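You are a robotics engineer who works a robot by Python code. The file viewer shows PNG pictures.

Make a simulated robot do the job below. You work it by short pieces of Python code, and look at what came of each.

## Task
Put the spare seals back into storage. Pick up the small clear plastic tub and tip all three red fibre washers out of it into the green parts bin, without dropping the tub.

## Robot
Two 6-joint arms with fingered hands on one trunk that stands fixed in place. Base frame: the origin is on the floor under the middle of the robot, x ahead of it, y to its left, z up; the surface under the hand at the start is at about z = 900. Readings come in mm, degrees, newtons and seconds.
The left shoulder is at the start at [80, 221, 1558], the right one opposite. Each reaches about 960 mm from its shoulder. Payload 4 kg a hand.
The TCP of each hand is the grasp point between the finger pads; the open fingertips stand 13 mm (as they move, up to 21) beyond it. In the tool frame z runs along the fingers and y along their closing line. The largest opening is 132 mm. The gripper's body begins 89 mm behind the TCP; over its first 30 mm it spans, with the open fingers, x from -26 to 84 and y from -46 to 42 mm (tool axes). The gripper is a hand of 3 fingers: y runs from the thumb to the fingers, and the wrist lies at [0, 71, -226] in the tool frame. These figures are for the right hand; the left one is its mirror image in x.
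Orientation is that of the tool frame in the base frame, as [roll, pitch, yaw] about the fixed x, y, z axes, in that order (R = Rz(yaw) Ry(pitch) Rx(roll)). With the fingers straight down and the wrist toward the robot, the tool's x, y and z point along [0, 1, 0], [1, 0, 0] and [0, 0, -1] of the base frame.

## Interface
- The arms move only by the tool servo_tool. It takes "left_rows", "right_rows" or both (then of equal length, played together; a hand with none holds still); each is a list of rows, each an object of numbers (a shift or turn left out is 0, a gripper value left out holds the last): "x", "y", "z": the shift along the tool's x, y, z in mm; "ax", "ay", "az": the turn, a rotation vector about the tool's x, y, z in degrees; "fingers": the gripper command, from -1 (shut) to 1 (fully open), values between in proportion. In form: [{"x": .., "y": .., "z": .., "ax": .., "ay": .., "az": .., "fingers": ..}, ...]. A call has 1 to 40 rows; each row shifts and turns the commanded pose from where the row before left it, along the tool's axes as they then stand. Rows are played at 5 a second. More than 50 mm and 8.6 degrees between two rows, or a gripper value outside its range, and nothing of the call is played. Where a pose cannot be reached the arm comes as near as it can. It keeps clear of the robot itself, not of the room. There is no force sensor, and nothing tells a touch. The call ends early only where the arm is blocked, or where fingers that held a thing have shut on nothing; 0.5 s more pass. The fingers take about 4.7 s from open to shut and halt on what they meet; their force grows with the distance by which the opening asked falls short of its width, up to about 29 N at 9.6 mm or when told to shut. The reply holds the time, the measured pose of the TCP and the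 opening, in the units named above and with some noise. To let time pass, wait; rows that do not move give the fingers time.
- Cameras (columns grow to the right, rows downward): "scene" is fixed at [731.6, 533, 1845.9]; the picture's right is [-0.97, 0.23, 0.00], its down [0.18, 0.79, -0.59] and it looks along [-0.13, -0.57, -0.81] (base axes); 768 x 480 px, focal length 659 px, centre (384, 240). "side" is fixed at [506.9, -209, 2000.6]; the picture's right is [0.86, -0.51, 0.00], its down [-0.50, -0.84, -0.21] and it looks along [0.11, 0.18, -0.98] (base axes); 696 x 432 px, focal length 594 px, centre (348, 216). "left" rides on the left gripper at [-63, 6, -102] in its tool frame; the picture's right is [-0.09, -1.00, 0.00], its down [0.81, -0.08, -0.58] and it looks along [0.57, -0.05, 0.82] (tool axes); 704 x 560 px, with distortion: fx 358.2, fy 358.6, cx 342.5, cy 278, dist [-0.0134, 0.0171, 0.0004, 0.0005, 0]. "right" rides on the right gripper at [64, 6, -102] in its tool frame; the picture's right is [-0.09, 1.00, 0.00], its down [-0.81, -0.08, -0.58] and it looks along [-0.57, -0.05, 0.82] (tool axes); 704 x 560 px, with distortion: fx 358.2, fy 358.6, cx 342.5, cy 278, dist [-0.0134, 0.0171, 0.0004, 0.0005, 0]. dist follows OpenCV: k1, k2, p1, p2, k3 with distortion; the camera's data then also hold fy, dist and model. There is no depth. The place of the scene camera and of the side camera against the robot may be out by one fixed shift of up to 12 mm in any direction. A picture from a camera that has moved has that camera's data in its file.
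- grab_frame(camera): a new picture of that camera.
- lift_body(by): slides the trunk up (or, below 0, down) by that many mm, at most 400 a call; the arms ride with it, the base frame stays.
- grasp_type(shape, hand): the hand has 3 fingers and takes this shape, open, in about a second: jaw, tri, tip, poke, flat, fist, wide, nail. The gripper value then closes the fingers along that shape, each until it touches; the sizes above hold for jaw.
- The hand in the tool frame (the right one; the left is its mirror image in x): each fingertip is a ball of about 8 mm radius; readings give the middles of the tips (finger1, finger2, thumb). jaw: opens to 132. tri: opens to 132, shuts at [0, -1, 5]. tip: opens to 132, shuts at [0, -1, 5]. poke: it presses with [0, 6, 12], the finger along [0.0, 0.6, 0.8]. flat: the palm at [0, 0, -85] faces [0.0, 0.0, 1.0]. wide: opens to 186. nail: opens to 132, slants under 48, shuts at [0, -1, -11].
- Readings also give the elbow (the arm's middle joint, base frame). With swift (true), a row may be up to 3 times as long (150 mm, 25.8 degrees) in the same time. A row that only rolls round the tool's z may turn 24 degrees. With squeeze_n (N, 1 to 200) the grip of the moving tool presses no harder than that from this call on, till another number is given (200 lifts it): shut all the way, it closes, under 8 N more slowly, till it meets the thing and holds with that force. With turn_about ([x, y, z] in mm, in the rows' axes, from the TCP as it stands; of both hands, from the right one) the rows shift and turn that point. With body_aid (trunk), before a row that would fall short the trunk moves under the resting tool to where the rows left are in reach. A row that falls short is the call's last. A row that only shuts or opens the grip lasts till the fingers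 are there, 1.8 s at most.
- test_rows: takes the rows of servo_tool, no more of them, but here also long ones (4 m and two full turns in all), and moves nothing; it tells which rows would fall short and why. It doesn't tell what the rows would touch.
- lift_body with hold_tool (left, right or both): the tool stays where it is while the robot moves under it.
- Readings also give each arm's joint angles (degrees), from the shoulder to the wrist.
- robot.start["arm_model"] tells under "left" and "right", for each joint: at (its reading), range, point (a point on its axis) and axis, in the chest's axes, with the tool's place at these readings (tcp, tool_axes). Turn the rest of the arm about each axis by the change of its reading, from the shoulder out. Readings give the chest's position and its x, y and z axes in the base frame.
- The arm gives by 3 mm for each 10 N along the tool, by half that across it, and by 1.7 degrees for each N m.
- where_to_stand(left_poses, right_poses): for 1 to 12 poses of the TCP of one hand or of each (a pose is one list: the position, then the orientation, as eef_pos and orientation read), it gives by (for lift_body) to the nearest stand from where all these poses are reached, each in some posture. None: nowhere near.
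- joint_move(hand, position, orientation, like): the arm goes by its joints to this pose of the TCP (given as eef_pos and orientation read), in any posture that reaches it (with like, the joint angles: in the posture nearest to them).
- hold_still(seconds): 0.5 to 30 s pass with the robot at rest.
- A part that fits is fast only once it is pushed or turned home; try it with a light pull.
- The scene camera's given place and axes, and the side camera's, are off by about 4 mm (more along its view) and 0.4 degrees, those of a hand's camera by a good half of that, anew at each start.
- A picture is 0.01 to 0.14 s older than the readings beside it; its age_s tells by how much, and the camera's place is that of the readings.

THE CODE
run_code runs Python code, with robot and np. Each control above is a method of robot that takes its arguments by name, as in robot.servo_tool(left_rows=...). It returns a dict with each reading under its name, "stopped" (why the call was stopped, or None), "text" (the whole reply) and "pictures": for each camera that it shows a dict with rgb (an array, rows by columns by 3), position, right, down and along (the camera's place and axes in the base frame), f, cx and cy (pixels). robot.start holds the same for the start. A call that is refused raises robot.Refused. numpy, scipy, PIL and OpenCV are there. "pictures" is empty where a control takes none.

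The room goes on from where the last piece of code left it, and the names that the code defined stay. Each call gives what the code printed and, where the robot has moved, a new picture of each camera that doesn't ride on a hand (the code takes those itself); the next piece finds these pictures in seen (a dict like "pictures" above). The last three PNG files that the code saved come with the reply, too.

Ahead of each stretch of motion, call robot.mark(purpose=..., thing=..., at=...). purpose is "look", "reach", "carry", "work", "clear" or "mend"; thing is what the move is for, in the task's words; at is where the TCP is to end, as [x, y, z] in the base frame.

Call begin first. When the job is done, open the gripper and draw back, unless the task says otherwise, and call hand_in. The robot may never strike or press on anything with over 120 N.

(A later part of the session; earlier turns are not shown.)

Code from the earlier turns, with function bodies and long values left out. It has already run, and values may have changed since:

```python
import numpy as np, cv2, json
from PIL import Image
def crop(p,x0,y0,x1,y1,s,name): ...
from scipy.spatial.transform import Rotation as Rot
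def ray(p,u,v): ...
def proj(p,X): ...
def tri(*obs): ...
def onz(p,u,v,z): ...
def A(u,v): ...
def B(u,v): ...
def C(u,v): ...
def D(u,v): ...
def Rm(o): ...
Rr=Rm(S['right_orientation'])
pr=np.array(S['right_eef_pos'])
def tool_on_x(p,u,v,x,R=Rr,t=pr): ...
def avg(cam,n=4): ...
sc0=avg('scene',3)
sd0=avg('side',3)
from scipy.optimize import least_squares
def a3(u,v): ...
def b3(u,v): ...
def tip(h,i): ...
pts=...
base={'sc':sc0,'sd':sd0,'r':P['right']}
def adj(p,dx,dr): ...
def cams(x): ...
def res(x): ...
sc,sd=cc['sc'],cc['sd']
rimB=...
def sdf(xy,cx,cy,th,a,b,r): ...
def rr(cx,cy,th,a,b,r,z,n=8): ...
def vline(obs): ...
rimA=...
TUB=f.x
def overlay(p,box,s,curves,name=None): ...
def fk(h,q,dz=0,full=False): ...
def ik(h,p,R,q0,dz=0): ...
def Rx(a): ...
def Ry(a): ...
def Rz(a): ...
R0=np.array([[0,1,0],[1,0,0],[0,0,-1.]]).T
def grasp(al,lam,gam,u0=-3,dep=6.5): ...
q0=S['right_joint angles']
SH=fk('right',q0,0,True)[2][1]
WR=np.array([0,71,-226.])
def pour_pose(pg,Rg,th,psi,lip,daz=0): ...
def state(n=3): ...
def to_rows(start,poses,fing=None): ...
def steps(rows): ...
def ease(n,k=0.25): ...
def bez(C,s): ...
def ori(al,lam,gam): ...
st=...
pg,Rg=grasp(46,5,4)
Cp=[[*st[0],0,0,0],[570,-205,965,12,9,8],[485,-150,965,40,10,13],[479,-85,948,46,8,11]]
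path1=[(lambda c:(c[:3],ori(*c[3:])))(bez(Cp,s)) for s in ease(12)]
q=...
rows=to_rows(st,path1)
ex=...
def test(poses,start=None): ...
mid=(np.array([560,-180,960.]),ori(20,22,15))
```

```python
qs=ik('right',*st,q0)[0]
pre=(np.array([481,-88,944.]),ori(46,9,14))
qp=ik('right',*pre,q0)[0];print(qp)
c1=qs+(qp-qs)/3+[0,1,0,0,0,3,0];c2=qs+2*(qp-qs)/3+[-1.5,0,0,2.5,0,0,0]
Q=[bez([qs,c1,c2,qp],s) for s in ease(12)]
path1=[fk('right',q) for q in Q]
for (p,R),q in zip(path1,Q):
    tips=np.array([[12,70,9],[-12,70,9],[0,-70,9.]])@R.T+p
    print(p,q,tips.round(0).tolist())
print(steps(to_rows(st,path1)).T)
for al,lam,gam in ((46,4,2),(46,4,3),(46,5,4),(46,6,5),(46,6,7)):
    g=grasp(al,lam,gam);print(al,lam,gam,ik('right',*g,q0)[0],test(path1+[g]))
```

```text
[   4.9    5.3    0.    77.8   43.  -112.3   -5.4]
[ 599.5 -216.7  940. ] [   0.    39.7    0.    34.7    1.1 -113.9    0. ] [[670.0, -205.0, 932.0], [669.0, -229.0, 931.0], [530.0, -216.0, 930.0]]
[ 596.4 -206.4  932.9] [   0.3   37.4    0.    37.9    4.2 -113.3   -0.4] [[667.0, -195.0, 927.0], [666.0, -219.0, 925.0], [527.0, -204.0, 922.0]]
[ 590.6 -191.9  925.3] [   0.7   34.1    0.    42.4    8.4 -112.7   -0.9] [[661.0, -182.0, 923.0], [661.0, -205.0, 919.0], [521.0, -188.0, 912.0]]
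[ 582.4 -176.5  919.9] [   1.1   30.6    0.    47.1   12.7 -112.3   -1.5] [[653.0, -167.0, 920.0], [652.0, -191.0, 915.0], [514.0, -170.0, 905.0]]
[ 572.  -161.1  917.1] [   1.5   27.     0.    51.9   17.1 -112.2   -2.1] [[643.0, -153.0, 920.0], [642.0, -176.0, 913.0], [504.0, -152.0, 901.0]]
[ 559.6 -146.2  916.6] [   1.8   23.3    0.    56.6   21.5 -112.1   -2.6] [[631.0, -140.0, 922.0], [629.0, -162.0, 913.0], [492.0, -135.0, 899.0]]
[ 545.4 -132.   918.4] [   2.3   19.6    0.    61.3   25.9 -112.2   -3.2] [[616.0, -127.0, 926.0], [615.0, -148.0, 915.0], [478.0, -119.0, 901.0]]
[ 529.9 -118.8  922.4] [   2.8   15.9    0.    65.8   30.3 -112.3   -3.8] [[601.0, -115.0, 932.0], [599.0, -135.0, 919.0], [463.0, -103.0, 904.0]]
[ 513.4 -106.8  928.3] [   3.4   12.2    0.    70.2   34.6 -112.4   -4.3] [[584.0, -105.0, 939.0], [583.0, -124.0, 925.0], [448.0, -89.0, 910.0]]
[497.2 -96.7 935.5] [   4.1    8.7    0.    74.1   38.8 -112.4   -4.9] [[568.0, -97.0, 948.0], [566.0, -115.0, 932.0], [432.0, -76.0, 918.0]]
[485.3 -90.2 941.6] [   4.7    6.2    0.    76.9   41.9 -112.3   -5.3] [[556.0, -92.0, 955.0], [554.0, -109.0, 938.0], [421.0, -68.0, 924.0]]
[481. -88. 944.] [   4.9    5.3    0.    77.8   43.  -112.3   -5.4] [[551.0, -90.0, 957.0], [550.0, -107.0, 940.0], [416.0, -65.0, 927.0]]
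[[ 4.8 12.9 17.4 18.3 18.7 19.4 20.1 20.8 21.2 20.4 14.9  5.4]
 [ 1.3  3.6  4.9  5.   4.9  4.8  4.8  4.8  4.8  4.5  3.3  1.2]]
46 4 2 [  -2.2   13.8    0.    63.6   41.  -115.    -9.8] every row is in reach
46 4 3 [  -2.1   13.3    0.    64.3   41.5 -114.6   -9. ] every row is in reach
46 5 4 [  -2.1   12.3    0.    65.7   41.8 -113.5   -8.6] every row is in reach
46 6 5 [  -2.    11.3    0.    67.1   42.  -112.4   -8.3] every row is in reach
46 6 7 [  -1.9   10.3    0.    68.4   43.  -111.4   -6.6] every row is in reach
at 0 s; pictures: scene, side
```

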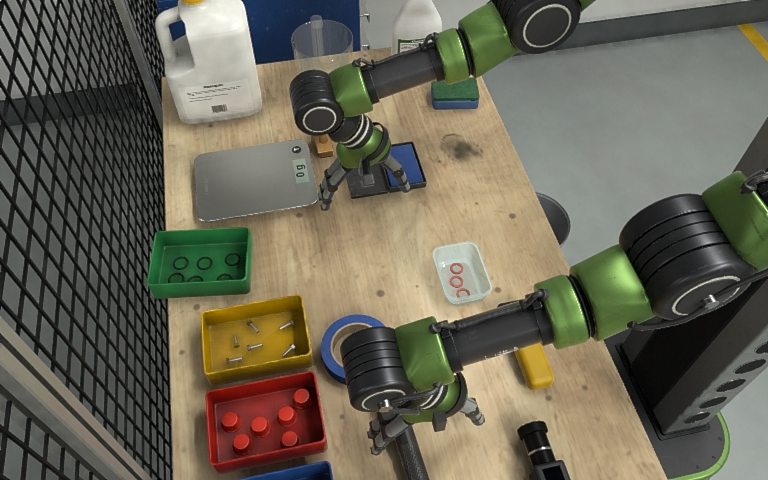

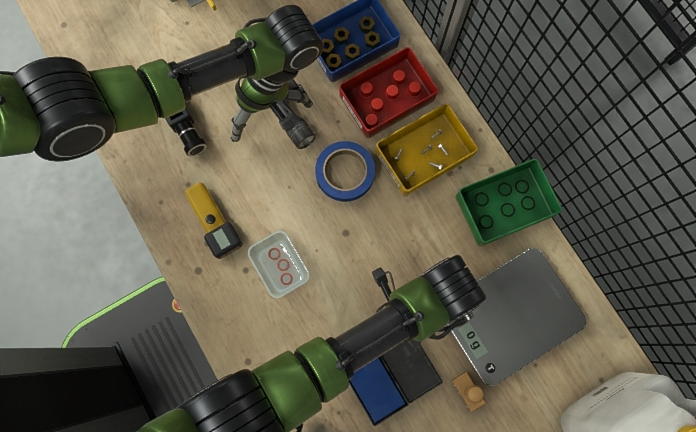

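```python
from scipy.optimize import minimize
idx=[0,1,3,4,5,6]
def mk(x):
    a=qs+(qp-qs)/3;b=qs+2*(qp-qs)/3;a[idx]+=x[:6];b[idx]+=x[6:];return [qs,a,b,qp]
ss=np.linspace(0,1,17)
def r_(x):
    Cq=mk(x);Q=[bez(Cq,s) for s in ss];F=[fk('right',q) for q in Q];r=[]
    for i in range(1,len(ss)):
        r+=list((F[i][0]-F[i-1][0])/10)+list(np.degrees(Rot.from_matrix(F[i-1][1].T@F[i][1]).as_rotvec())/3)
        tips=np.array([[12,66,9],[-12,66,9],[0,-66,9.]])@F[i][1].T+F[i][0]
        r.append(max(0,min(934,927+40*(1-ss[i]))-tips[:,2].min())*2)
        r.append(max(0,-Q[i][5]-max(112.6,114.3-12*ss[i]))*10)
        r.append(max(0,22-sdf(tips[2,:2],*TUB[:6])))
    return r
o=least_squares(r_,np.zeros(12));Q=[bez(mk(o.x),s) for s in ease(12)]
path1=[fk('right',q) for q in Q]
for (p,R),q in zip(path1,Q):
    tips=np.array([[12,66,9],[-12,66,9],[0,-66,9.]])@R.T+p
    print(p,q,tips.round(0).tolist())
print(steps(to_rows(st,path1)).T)
print(test(path1+[grasp(46,4,3)]))
```

```text
[ 605.8 -214.4  944.6] [   0.2   39.9    0.    35.4    2.3 -113.9    0.5] [[672.0, -204.0, 938.0], [672.0, -228.0, 937.0], [540.0, -213.0, 934.0]]
[ 616.7 -200.3  948.6] [   1.1   37.5    0.    40.8    8.1 -113.1    1.4] [[684.0, -193.0, 947.0], [682.0, -216.0, 944.0], [552.0, -194.0, 934.0]]
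[ 620.9 -185.6  952.7] [   2.2   33.1    0.    48.9   14.7 -112.4    2.2] [[688.0, -181.0, 957.0], [686.0, -205.0, 951.0], [558.0, -174.0, 934.0]]
[ 613.  -173.8  955.5] [   3.3   27.6    0.    57.7   20.3 -112.     2.6] [[680.0, -173.0, 964.0], [677.0, -195.0, 956.0], [552.0, -158.0, 934.0]]
[ 594.5 -163.7  957.4] [   4.2   21.6    0.    66.3   24.8 -111.9    2.6] [[661.0, -165.0, 970.0], [658.0, -187.0, 960.0], [535.0, -145.0, 934.0]]
[ 569.  -154.   958.8] [   5.    15.7    0.    74.    28.5 -112.     2.2] [[635.0, -157.0, 973.0], [632.0, -178.0, 962.0], [511.0, -134.0, 935.0]]
[ 540.8 -143.6  959.7] [   5.6   10.4    0.    80.2   31.6 -112.2    1.4] [[607.0, -147.0, 976.0], [604.0, -167.0, 963.0], [483.0, -122.0, 935.0]]
[ 514.2 -131.9  959.3] [   5.9    6.2    0.    84.2   34.4 -112.5    0.2] [[580.0, -135.0, 976.0], [578.0, -155.0, 962.0], [456.0, -110.0, 935.0]]
[ 493.3 -118.7  956.5] [   5.9    3.7    0.    85.4   37.1 -112.6   -1.4] [[559.0, -122.0, 973.0], [557.0, -140.0, 958.0], [435.0, -96.0, 934.0]]
[ 481.7 -104.4  951.1] [   5.6    3.3    0.    83.5   39.9 -112.6   -3.2] [[548.0, -106.0, 966.0], [546.0, -124.0, 950.0], [422.0, -82.0, 931.0]]
[480.  -92.6 945.9] [   5.1    4.5    0.    79.7   42.1 -112.4   -4.8] [[546.0, -94.0, 959.0], [545.0, -111.0, 943.0], [420.0, -71.0, 928.0]]
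[481. -88. 944.] [   4.9    5.3    0.    77.8   43.  -112.3   -5.4] [[547.0, -89.0, 957.0], [546.0, -106.0, 940.0], [420.0, -66.0, 927.0]]
[[ 8.3 18.2 15.9 14.5 21.1 27.3 30.1 29.1 25.  19.2 12.9  5.1]
 [ 2.8  6.9  8.   6.8  5.4  4.3  3.6  3.3  3.6  4.   3.5  1.4]]
every row is in reach
at 0 s; pictures: scene, side
```

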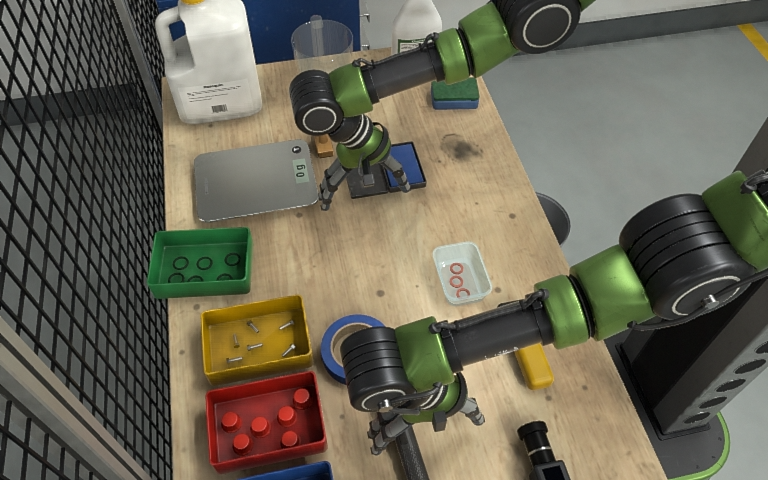

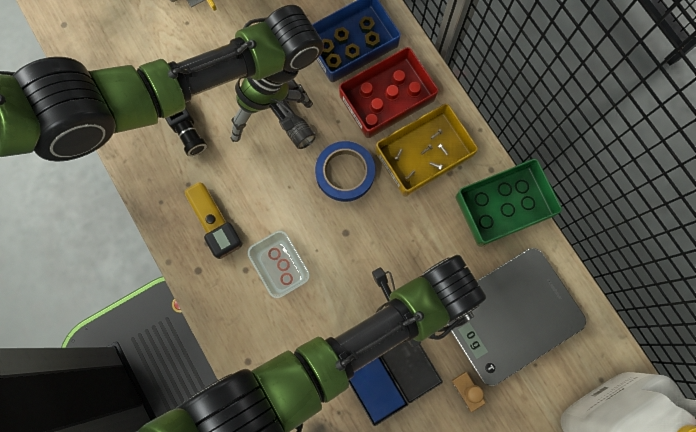

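```python
def pose_of(r):return np.array(r['right_eef_pos']),Rm(r['right_orientation'])
robot.mark(purpose="reach",thing="small clear plastic tub",at=[478,-39,931])
r=robot.servo_tool(right_rows=to_rows(st,path1,[None]*10+[0.82,0.82]))
print(r['text']);cmd=path1[-1];r1=r
h1=avg('right',3);Image.fromarray(h1['rgb']).save('r.png')
overlay(h1,(0,0,704,560),2,[(rr(*TUB),(255,0,0)),(rr(*TUB[:3],30,43,11,904),(0,0,255))],'o.png');
```

```text
t: 3.7
left_eef_pos: [601.0, 221.6, 942.4]
left_orientation: [-179.9, 0.0, 90.0]
left_width: 131.6
left_shape: jaw
left_fingertips: [[-12.0, 74.2, 4.9], [12.1, 74.0, 5.2], [-0.3, -75.2, 4.1]]
left_joint angles: [0.0, 39.2, 0.0, 36.3, 0.0, -115.5, 0.0]
left_elbow: [345.3, 220.9, 1292.9]
right_eef_pos: [479.3, -89.7, 943.4]
right_orientation: [167.2, -45.2, 85.3]
right_width: 119.8
right_shape: jaw
right_fingertips: [[12.1, 67.4, 4.7], [-11.6, 67.0, 6.3], [0.0, -68.9, 4.3]]
right_joint angles: [5.1, 4.3, 0.0, 79.4, 43.0, -112.7, -5.1]
right_elbow: [147.3, -230.0, 1186.2]
right joints allow a turn about the tool's z of: [170.0, -170.0]
trunk travel left (down, up): [-811.0, 29.0]
chest position: [4.0, -1.4, 1558.3]
chest axes: [[1.0, 0.0, -0.0028], [0.0, 1.0, 0.0], [0.0028, 0.0, 1.0]]
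at 4 s; pictures: scene, side, r.png, o.png
```

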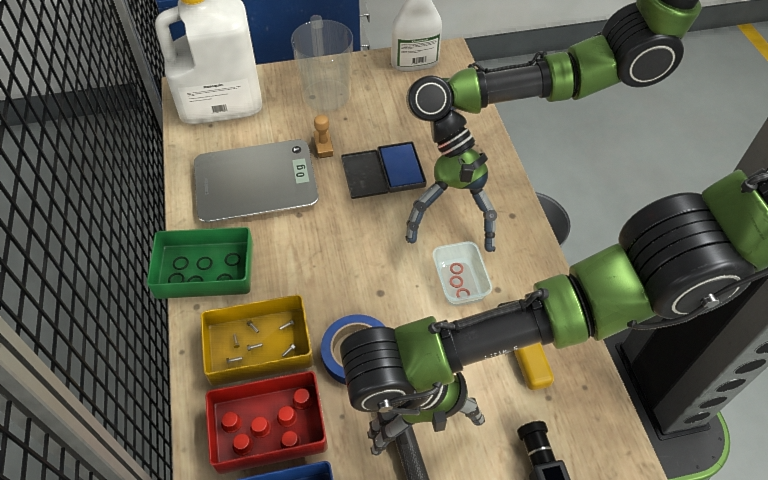

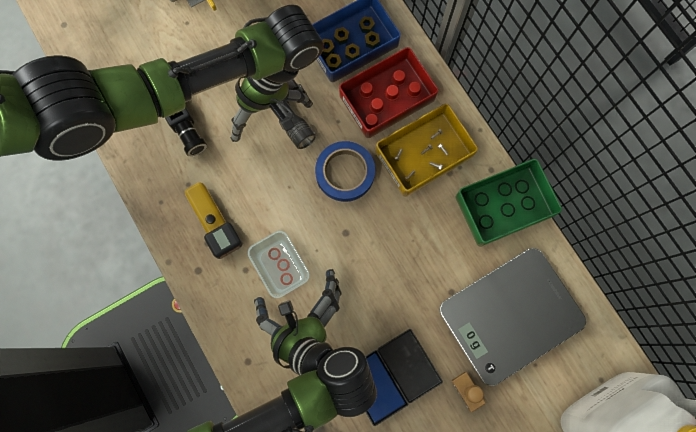

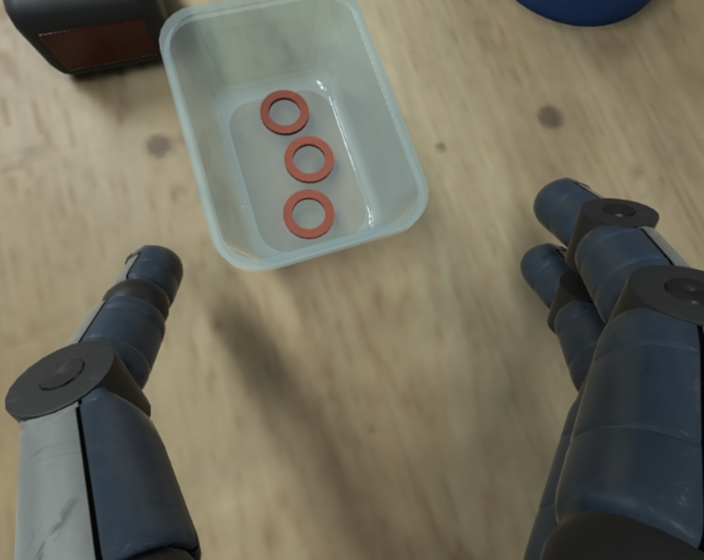

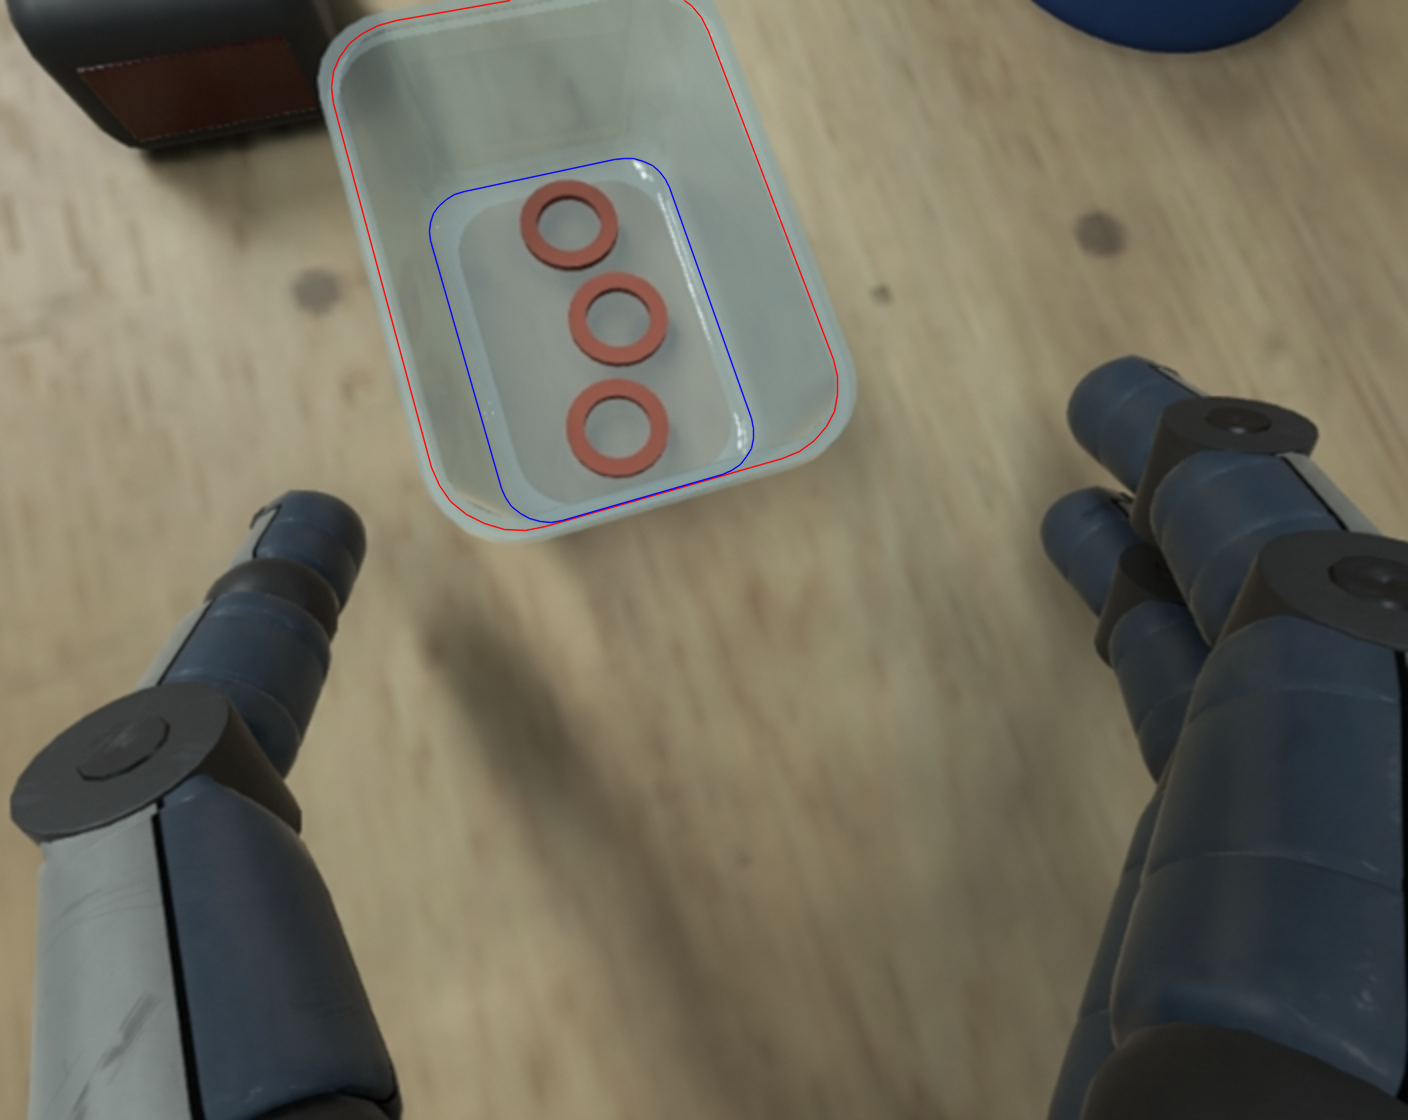

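```python
p1,R1=pose_of(r1)
for n,u,v,xs in [('th d1',61,374,(11,)),('th d2',130,290,(8,)),('th tip',154,273,(0,)),('f d1',688,289,(23,)),('f d2',619,210,(21,)),('f tip',564,206,(12,)),('f2 tip',545,266,(-12,))]:
    print(n,[tool_on_x(h1,u,v,x,R1,p1) for x in xs])
base['h']=h1
pts[0][1].append(('h',1100/2-.25,233/2-.25));pts[1][1].append(('h',881/2-.25,294/2-.25));pts[2][1].append(('h',316/2-.25,291/2-.25))
def n_(o):return (('sc' if o[0] is sc else 'sd'),o[1],o[2])
pts+= [('F',[n_(A(367,385)),n_(B(517,590)),('h',617.5/2,428/2)]),('F',[n_(A(364,517)),n_(B(485,450)),('h',618/2,319/2)]),('F',[n_(A(431,640)),n_(B(394,338)),('h',569/2,224.5/2)])]
T=np.array(r1['right_fingertips'])@R1.T+p1
s1=dict(sc);s1['rgb']=seen['scene']['rgb'];s2=dict(sd);s2['rgb']=seen['side']['rgb']
def ball(p,c,r=8):
    a=np.linspace(0,2*np.pi,24);return c+r*(np.outer(np.cos(a),p['right'])+np.outer(np.sin(a),p['down']))
overlay(s1,(395,170,515,290),8,[(ball(s1,t),(255,0,0)) for t in T],'a.png');overlay(s2,(240,240,360,360),8,[(ball(s2,t),(255,0,0)) for t in T],'b.png');
```

```text
th d1 [array([ 11. , -62.2, -49.9])]
th d2 [array([  8. , -65.5, -15.3])]
th tip [array([  0. , -70.8,   6.2])]
f d1 [array([ 23. ,  62.1, -50.9])]
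f d2 [array([ 21. ,  72.7, -15.5])]
f tip [array([12. , 72.5,  7.5])]
f2 tip [array([-12. ,  72.1,   8.2])]
at 4 s; pictures: a.png, b.png
```

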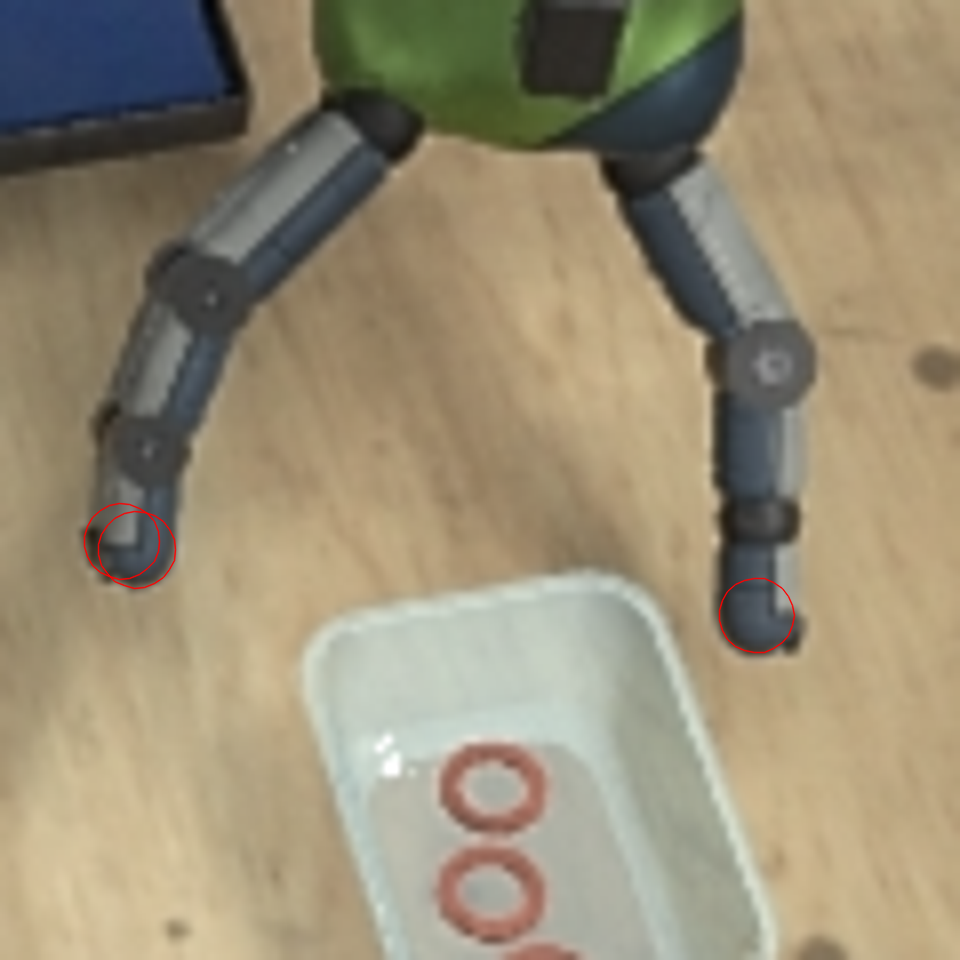

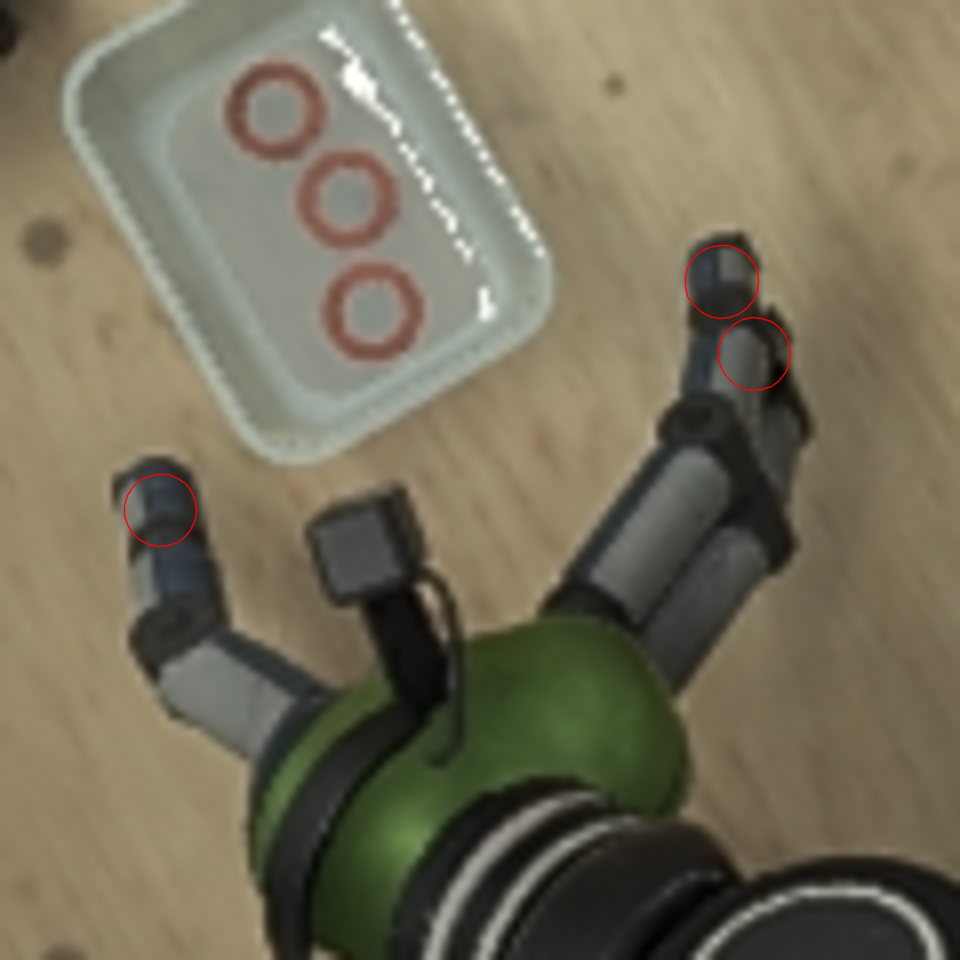

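```python
pts+=[(T[0],[('sc',395+134/8,170+552/8),('sd',240+723/8,240+272/8)]),(T[2],[('sc',395+757/8,170+617/8),('sd',240+160/8,240+494/8)])]
free=[i for i,(k,o) in enumerate(pts) if isinstance(k,str)]
X0=np.array([tri(*[(base[c],u,v) for c,u,v in pts[i][1]])[0] for i in free])
def cams(x):
    return {'sc':adj(sc0,x[0:3]+x[18:21],x[3:6]),'sd':adj(sd0,x[6:9]+x[18:21],x[9:12]),'r':adj(base['r'],Rr@x[12:15],Rr@x[15:18]),'h':adj(base['h'],R1@x[12:15],R1@x[15:18])}
sol=least_squares(res,np.r_[np.zeros(21),900,X0.ravel()],loss='soft_l1',f_scale=2)
np.set_printoptions(precision=2)
print(sol.x[:22],sol.cost);print(sol.fun[-45:])
J=sol.jac;print('sd z',np.sqrt(np.linalg.inv(J.T@J)[21,21]))
cc=cams(sol.x);CAL=sol.x.copy();sc,sd,hh=cc['sc'],cc['sd'],cc['h']
print(sol.x[22:].reshape(-1,3)[-3:])
outer=[(318,80),(330,38),(365,16),(430,2),(350,205),(390,350),(425,480),(460,525),(510,544),(640,510),(790,468),(840,435),(857,385),(845,335),(790,190),(735,45)]
obs=[A(*p) for p in rimA]+[B(*p) for p in rimB]
f=least_squares(lambda x:[sdf(onz(*o,x[6])[:2],*x[:6]) for o in obs]+[2*(sdf(onz(hh,u/2,v/2,x[6]-.5)[:2],*x[:6])-1.9) for u,v in outer],TUB)
print(f.x,f.fun);TUB=f.x
BIN=np.array([tri(a,b)[0] for a,b in [(C(685,103),D(1105,593)),(C(663,422),D(958,268)),(C(75,447),D(1414,82)),(C(125,130),D(1574,398))]]);print(BIN,BIN.mean(0))
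np.set_printoptions(precision=1)
```

```text
[ -0.4    0.21   2.15  -0.26   0.48   1.04   1.36  -0.61  -2.94  -0.06   0.     0.25  -1.21  -1.48   0.98  -0.05   0.02   0.23   3.9   -1.63  -2.52 901.78] 18.55819729003604
[ 0.05 -0.8   0.46 -0.37  0.1  -0.45  0.6   1.14  0.44  0.69 -0.05  0.22 -0.4  -1.78 -0.63  0.55 -0.71 -0.03  0.15 -0.06 -0.03 -0.48 -0.1   0.09  0.04 -0.12
 -0.17 -0.33 -0.42  0.02  0.09  0.02  0.03 -0.    0.07  0.01 -0.01  0.41 -0.12 -0.35  0.35 -0.2   0.11  0.09  0.87]
sd z 0.917810573635771
[[474.77 -54.52 906.34]
 [482.62 -28.9  906.39]
 [478.44  -2.68 906.94]]
[476.8  -28.28   0.25  37.8   52.78  15.15 941.2 ] [-0.83 -1.2  -0.79 -0.27  0.3   0.2  -0.77 -0.06  0.21 -0.65 -1.12 -0.92  0.29  2.4   2.08  0.39 -0.08 -0.29 -0.33 -1.04 -1.08 -1.11 -1.66 -0.83 -0.59 -0.16
 -0.51 -0.5   0.32  0.91  1.64  0.64  0.97  0.04 -0.1  -0.07  0.17  0.19  1.76  0.2  -0.2  -0.12 -0.27 -0.06 -0.06  0.4  -0.67  0.06 -0.75 -0.59  0.15  0.79
  1.38]
[[ 811.09 -186.18  944.5 ]
 [ 827.47  -79.42  944.2 ]
 [ 980.71 -102.    946.26]
 [ 966.76 -208.96  944.25]] [ 896.51 -144.14  944.8 ]
at 4 s; pictures: none, as the robot has not moved
```

```python
tub=np.array([476.8,-28.3,941.4])
def grasp(al,lam,gam,u0=-2,dep=7.5,tz=8):
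    R=ori(al,lam,gam)
    up=R@np.array([12,47,tz]);mid=R@np.array([0,0,tz])
    return np.array([tub[0]-(R@np.array([0,-0.7,-12.]))[0],tub[1]+u0-mid[1],tub[2]-dep-up[2]]),R
pg,Rg=grasp(46,4,3);print(pg,ik('right',pg,Rg,q0)[0])
def lerp(a,b,s,sr=None):
    sr=s if sr is None else sr
    return a[0]+(b[0]-a[0])*s,a[1]@Rot.from_rotvec(Rot.from_matrix(a[1].T@b[1]).as_rotvec()*sr).as_matrix()
st=(p1,R1)
path2=[lerp(st,(pg,Rg),s) for s in ease(7,.35)]
print([round(ik('right',*g,q0)[0][5],1) for g in path2])
t=test(path2);print(t)
if t.startswith('every'):
    r=robot.servo_tool(right_rows=to_rows(st,path2,[None,None,.74,.66,.58,.5,.42]))
    print(r['text']);r2=r
    h2=avg('right',2)
    overlay(h2,(0,0,704,560),2,[(rr(*TUB),(255,0,0))],'o.png')
```

```text
[478.5 -36.  927.6] [  -2.6   13.6    0.    63.3   41.6 -113.8   -9.1]
[np.float64(-112.7), np.float64(-113.0), np.float64(-113.3), np.float64(-113.5), np.float64(-113.7), np.float64(-113.8), np.float64(-113.8)]
every row is in reach
t: 5.7
left_eef_pos: [600.8, 221.7, 942.3]
left_orientation: [-179.9, 0.0, 90.0]
left_width: 131.6
left_shape: jaw
left_fingertips: [[-12.0, 74.2, 4.9], [12.1, 74.0, 5.2], [-0.3, -75.2, 4.1]]
left_joint angles: [0.0, 39.1, 0.0, 36.4, 0.0, -115.5, 0.0]
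left_elbow: [347.0, 219.3, 1290.6]
right_eef_pos: [478.8, -33.8, 927.9]
right_orientation: [173.9, -46.1, 91.2]
right_width: 91.3
right_shape: jaw
right_fingertips: [[11.7, 53.5, 4.6], [-11.9, 53.7, 5.1], [0.5, -55.6, 4.9]]
right_joint angles: [-2.6, 12.7, 0.0, 64.9, 42.1, -113.9, -8.7]
right_elbow: [198.2, -215.0, 1200.5]
right joints allow a turn about the tool's z of: [180.0, -170.0]
trunk travel left (down, up): [-811.0, 29.0]
chest position: [4.1, -1.2, 1558.3]
chest axes: [[1.0, 0.0, -0.0029], [0.0, 1.0, -0.0001], [0.0029, 0.0001, 1.0]]
at 6 s; pictures: scene, side, o.png
```

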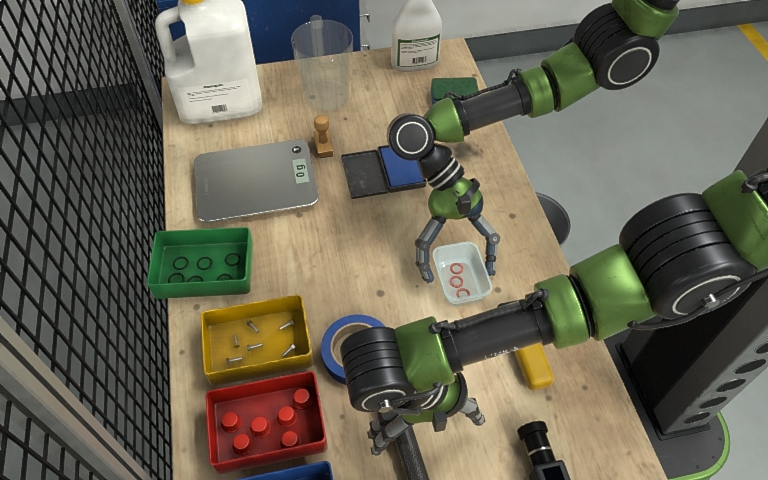

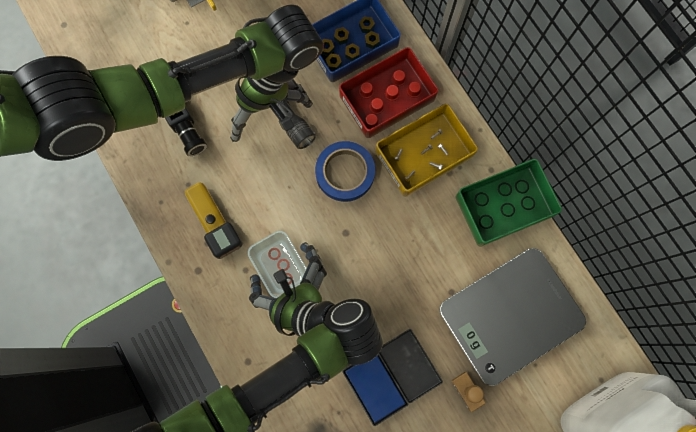

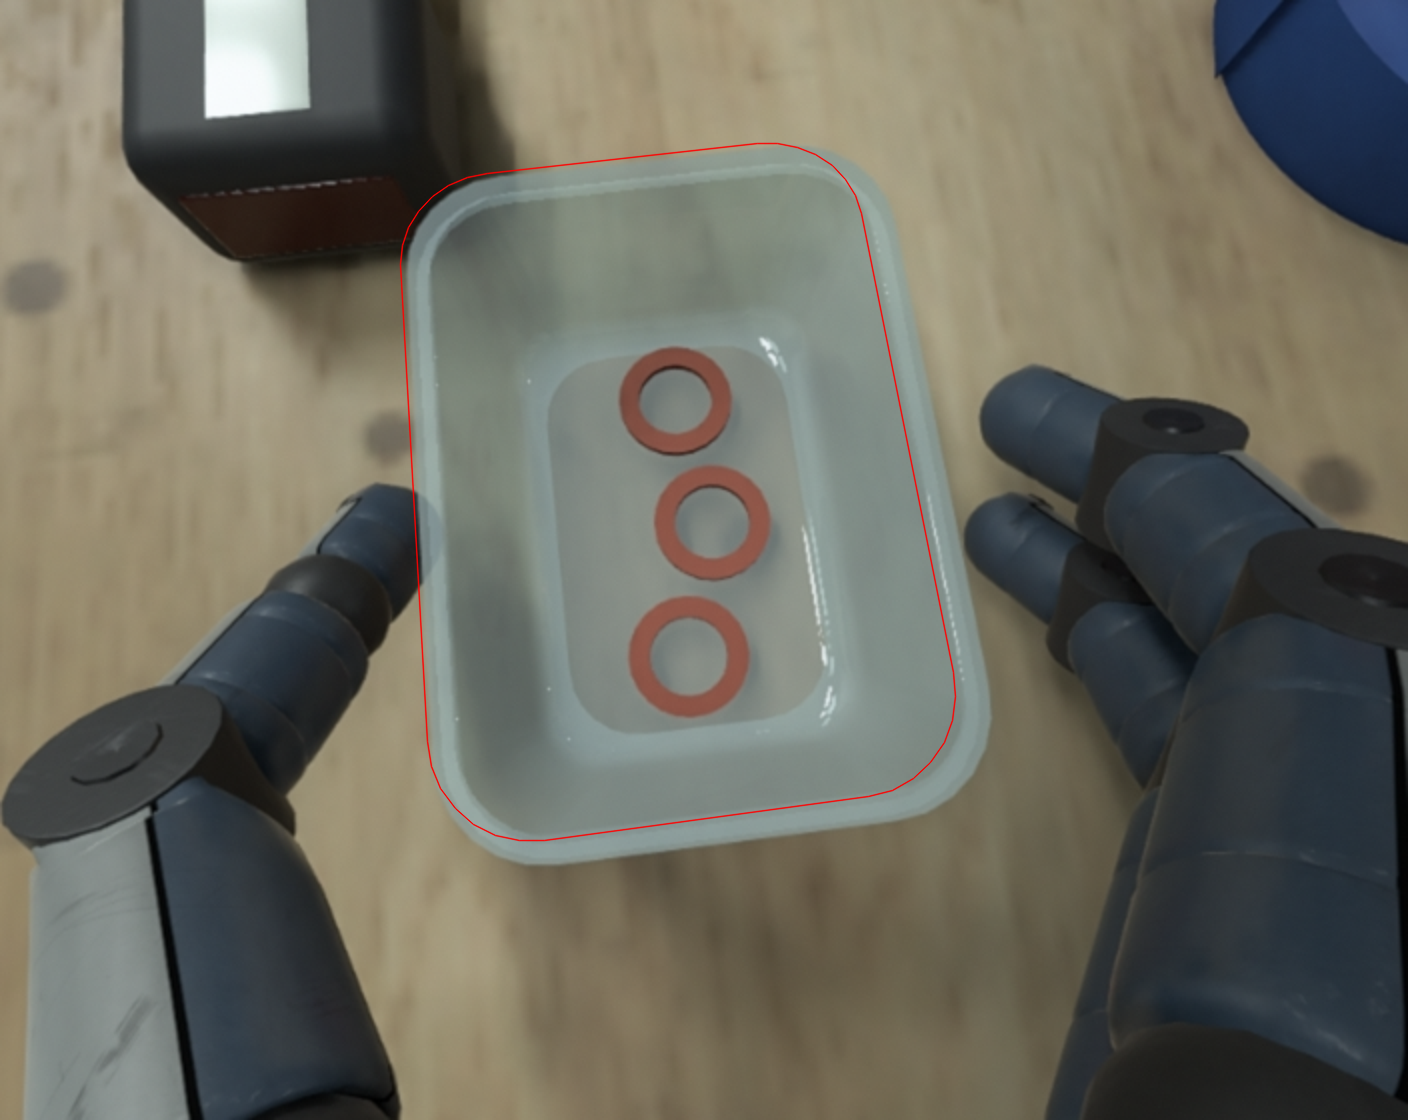

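```python
st=pose_of(r2)
rows=to_rows(st,[(st[0]+[-0.5,0,-2.3],st[1])],[-1])+[{'fingers':-1}]
r=robot.servo_tool(right_rows=rows,squeeze_n=12)
print(r['text']);r3=r
def hcam(r,n=2):
    h=avg('right',n);R=pose_of(r)[1];return adj(h,R@CAL[12:15],R@CAL[15:18])
h3=hcam(r3)
overlay(h3,(0,0,704,560),2,[(rr(*TUB),(255,0,0))],'o.png');
```

```text
t: 6.7
left_eef_pos: [601.0, 221.7, 942.3]
left_orientation: [-179.9, 0.0, 90.0]
left_width: 131.6
left_shape: jaw
left_fingertips: [[-12.0, 74.2, 4.9], [12.1, 74.0, 5.2], [-0.3, -75.2, 4.1]]
left_joint angles: [0.0, 39.2, 0.0, 36.4, 0.0, -115.5, 0.0]
left_elbow: [342.7, 222.3, 1288.6]
right_eef_pos: [477.7, -34.7, 926.6]
right_orientation: [173.9, -46.1, 91.2]
right_width: 69.4
right_shape: jaw
right_fingertips: [[11.2, 43.5, 4.9], [-11.8, 43.0, 5.0], [0.0, -43.9, 4.4]]
right_joint angles: [-2.5, 12.8, 0.0, 64.5, 41.9, -113.7, -9.0]
right_elbow: [201.6, -217.4, 1201.2]
right joints allow a turn about the tool's z of: [180.0, -170.0]
trunk travel left (down, up): [-811.0, 29.0]
chest position: [4.3, -1.2, 1558.2]
chest axes: [[1.0, 0.0, -0.003], [0.0, 1.0, -0.0001], [0.003, 0.0001, 1.0]]
at 7 s; pictures: scene, side, o.png
```

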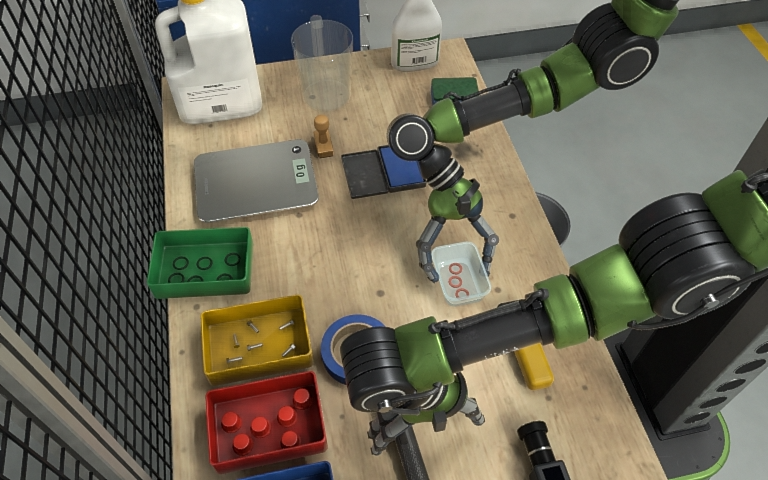

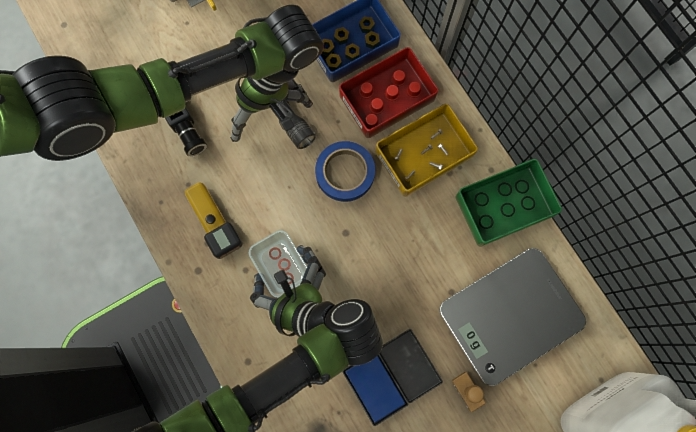

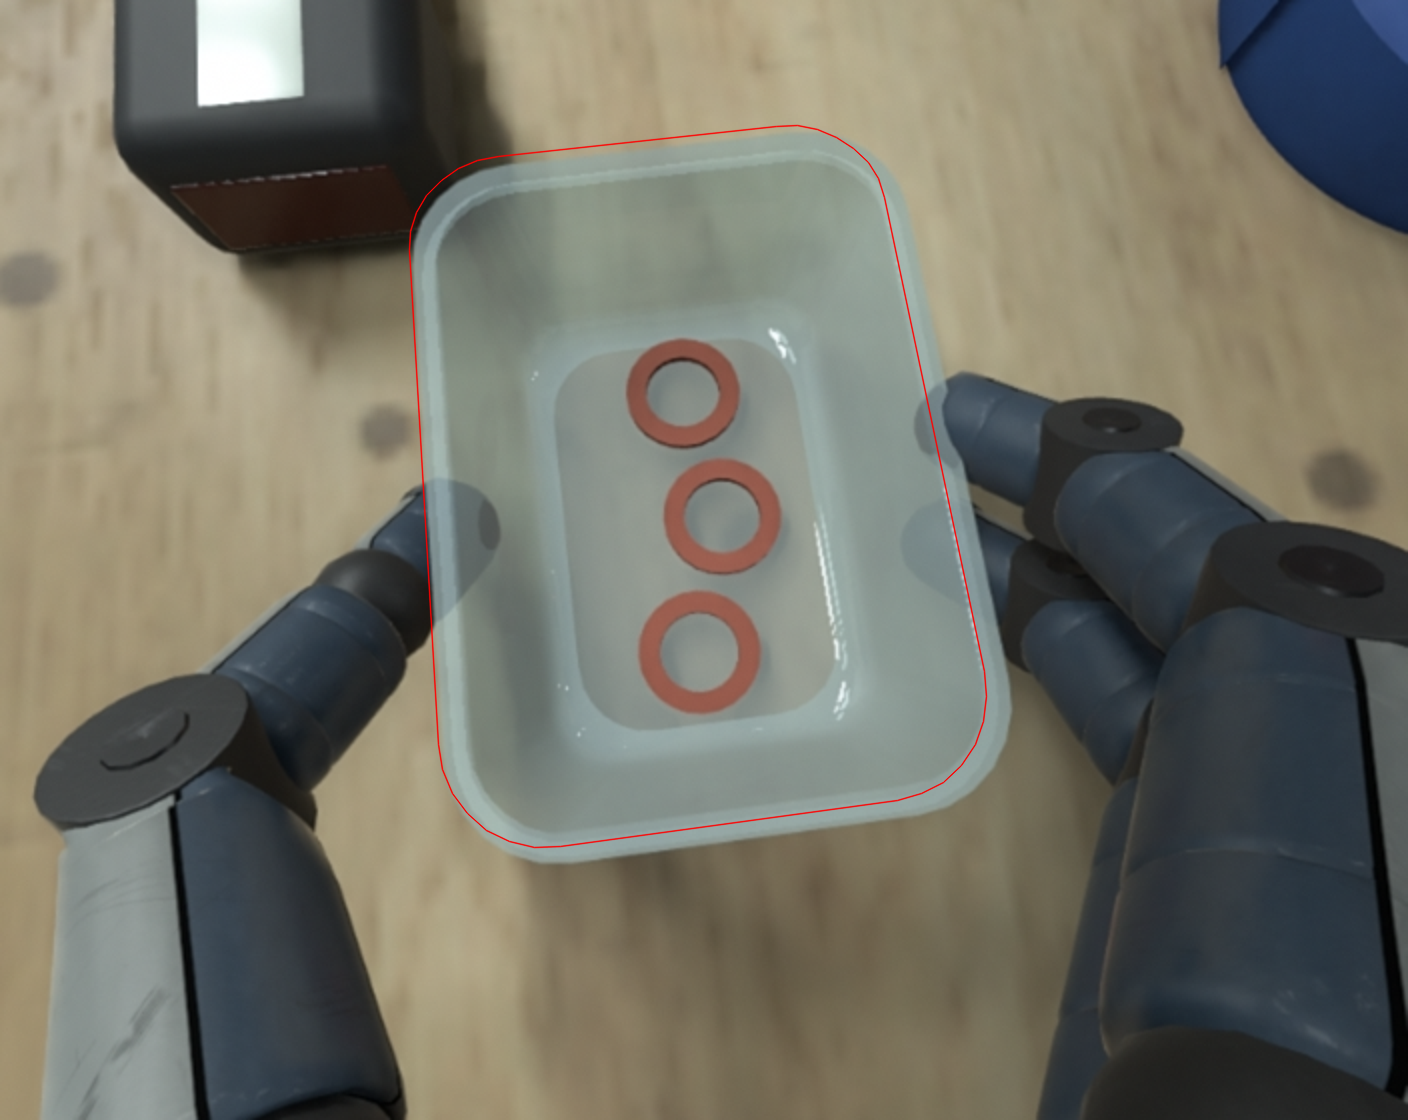

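```python
pg,Rg=pose_of(r3);tub=np.array([477.6,-29.3,941.4])
q=ik('right',pg,Rg,q0)[0]
for th,psi in ((10,65),(30,62),(50,60),(65,57),(75,53),(85,48),(95,42),(105,37),(115,35),(120,35),(125,35),(135,35)):
    out=[]
    for x in (870,880):
        for z in range(950,1100,2):
            p,R,yaw=pour_pose(pg,Rg,th,psi,np.array([x,-141,z]))
            if np.linalg.norm(p+R@WR-SH)<715:break
        out.append(z)
    q,e=ik('right',p,R,q);print(th,psi,'lip z',out,'yaw',round(yaw),p,q,round(e,1))
```

```text
10 65 lip z [964, 978] yaw -99 [ 819.6 -163.6  972.2] [ -5.8  42.5   0.   26.7  36.6 -32.1  61.9] 0.0
30 62 lip z [986, 1002] yaw -83 [ 828.8 -178.3 1015.5] [ -5.7  48.7   0.   26.6  17.2 -52.5  60.3] 0.0
50 60 lip z [1012, 1034] yaw -56 [ 850.6 -189.2 1065.7] [ -5.7  52.9   0.   27.    3.7 -67.   38.3] 0.0
65 57 lip z [1012, 1034] yaw -31 [ 869.3 -187.3 1078. ] [ -5.7  53.    0.   26.9  -6.9 -66.4  16.2] 0.0
75 53 lip z [1006, 1026] yaw -12 [ 879.2 -180.1 1077.6] [ -5.7  51.9   0.   26.9 -14.  -61.6   1.8] 0.0
85 48 lip z [992, 1010] yaw 7 [ 884.1 -169.7 1067.9] [ -5.7  49.9   0.   26.6 -21.3 -52.8 -10. ] 0.0
95 42 lip z [976, 994] yaw 25 [ 883.  -158.2 1056.4] [ -5.7  46.6   0.   27.5 -29.7 -42.2 -17.5] 0.0
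105 37 lip z [966, 980] yaw 40 [ 876.  -149.6 1044.1] [ -5.7  43.1   0.   27.1 -43.7 -30.3 -13.5] 0.0
115 35 lip z [966, 980] yaw 46 [ 866.  -145.9 1043. ] [ -5.7  39.6   0.   27.3 -68.9 -22.    8.1] 0.0
120 35 lip z [974, 986] yaw 46 [ 860.6 -145.3 1047.7] [ -5.7  38.1   0.   27.3 -86.2 -20.5  25.1] 0.0
125 35 lip z [984, 996] yaw 47 [ 855.4 -144.7 1055.8] [  -5.7   36.8    0.    27.5 -103.2  -21.    41.8] 0.0
135 35 lip z [1014, 1024] yaw 48 [ 845.5 -143.7 1078.8] [  -5.7   35.6    0.    26.5 -129.6  -26.9   68. ] 0.0
at 7 s; pictures: none, as the robot has not moved
```

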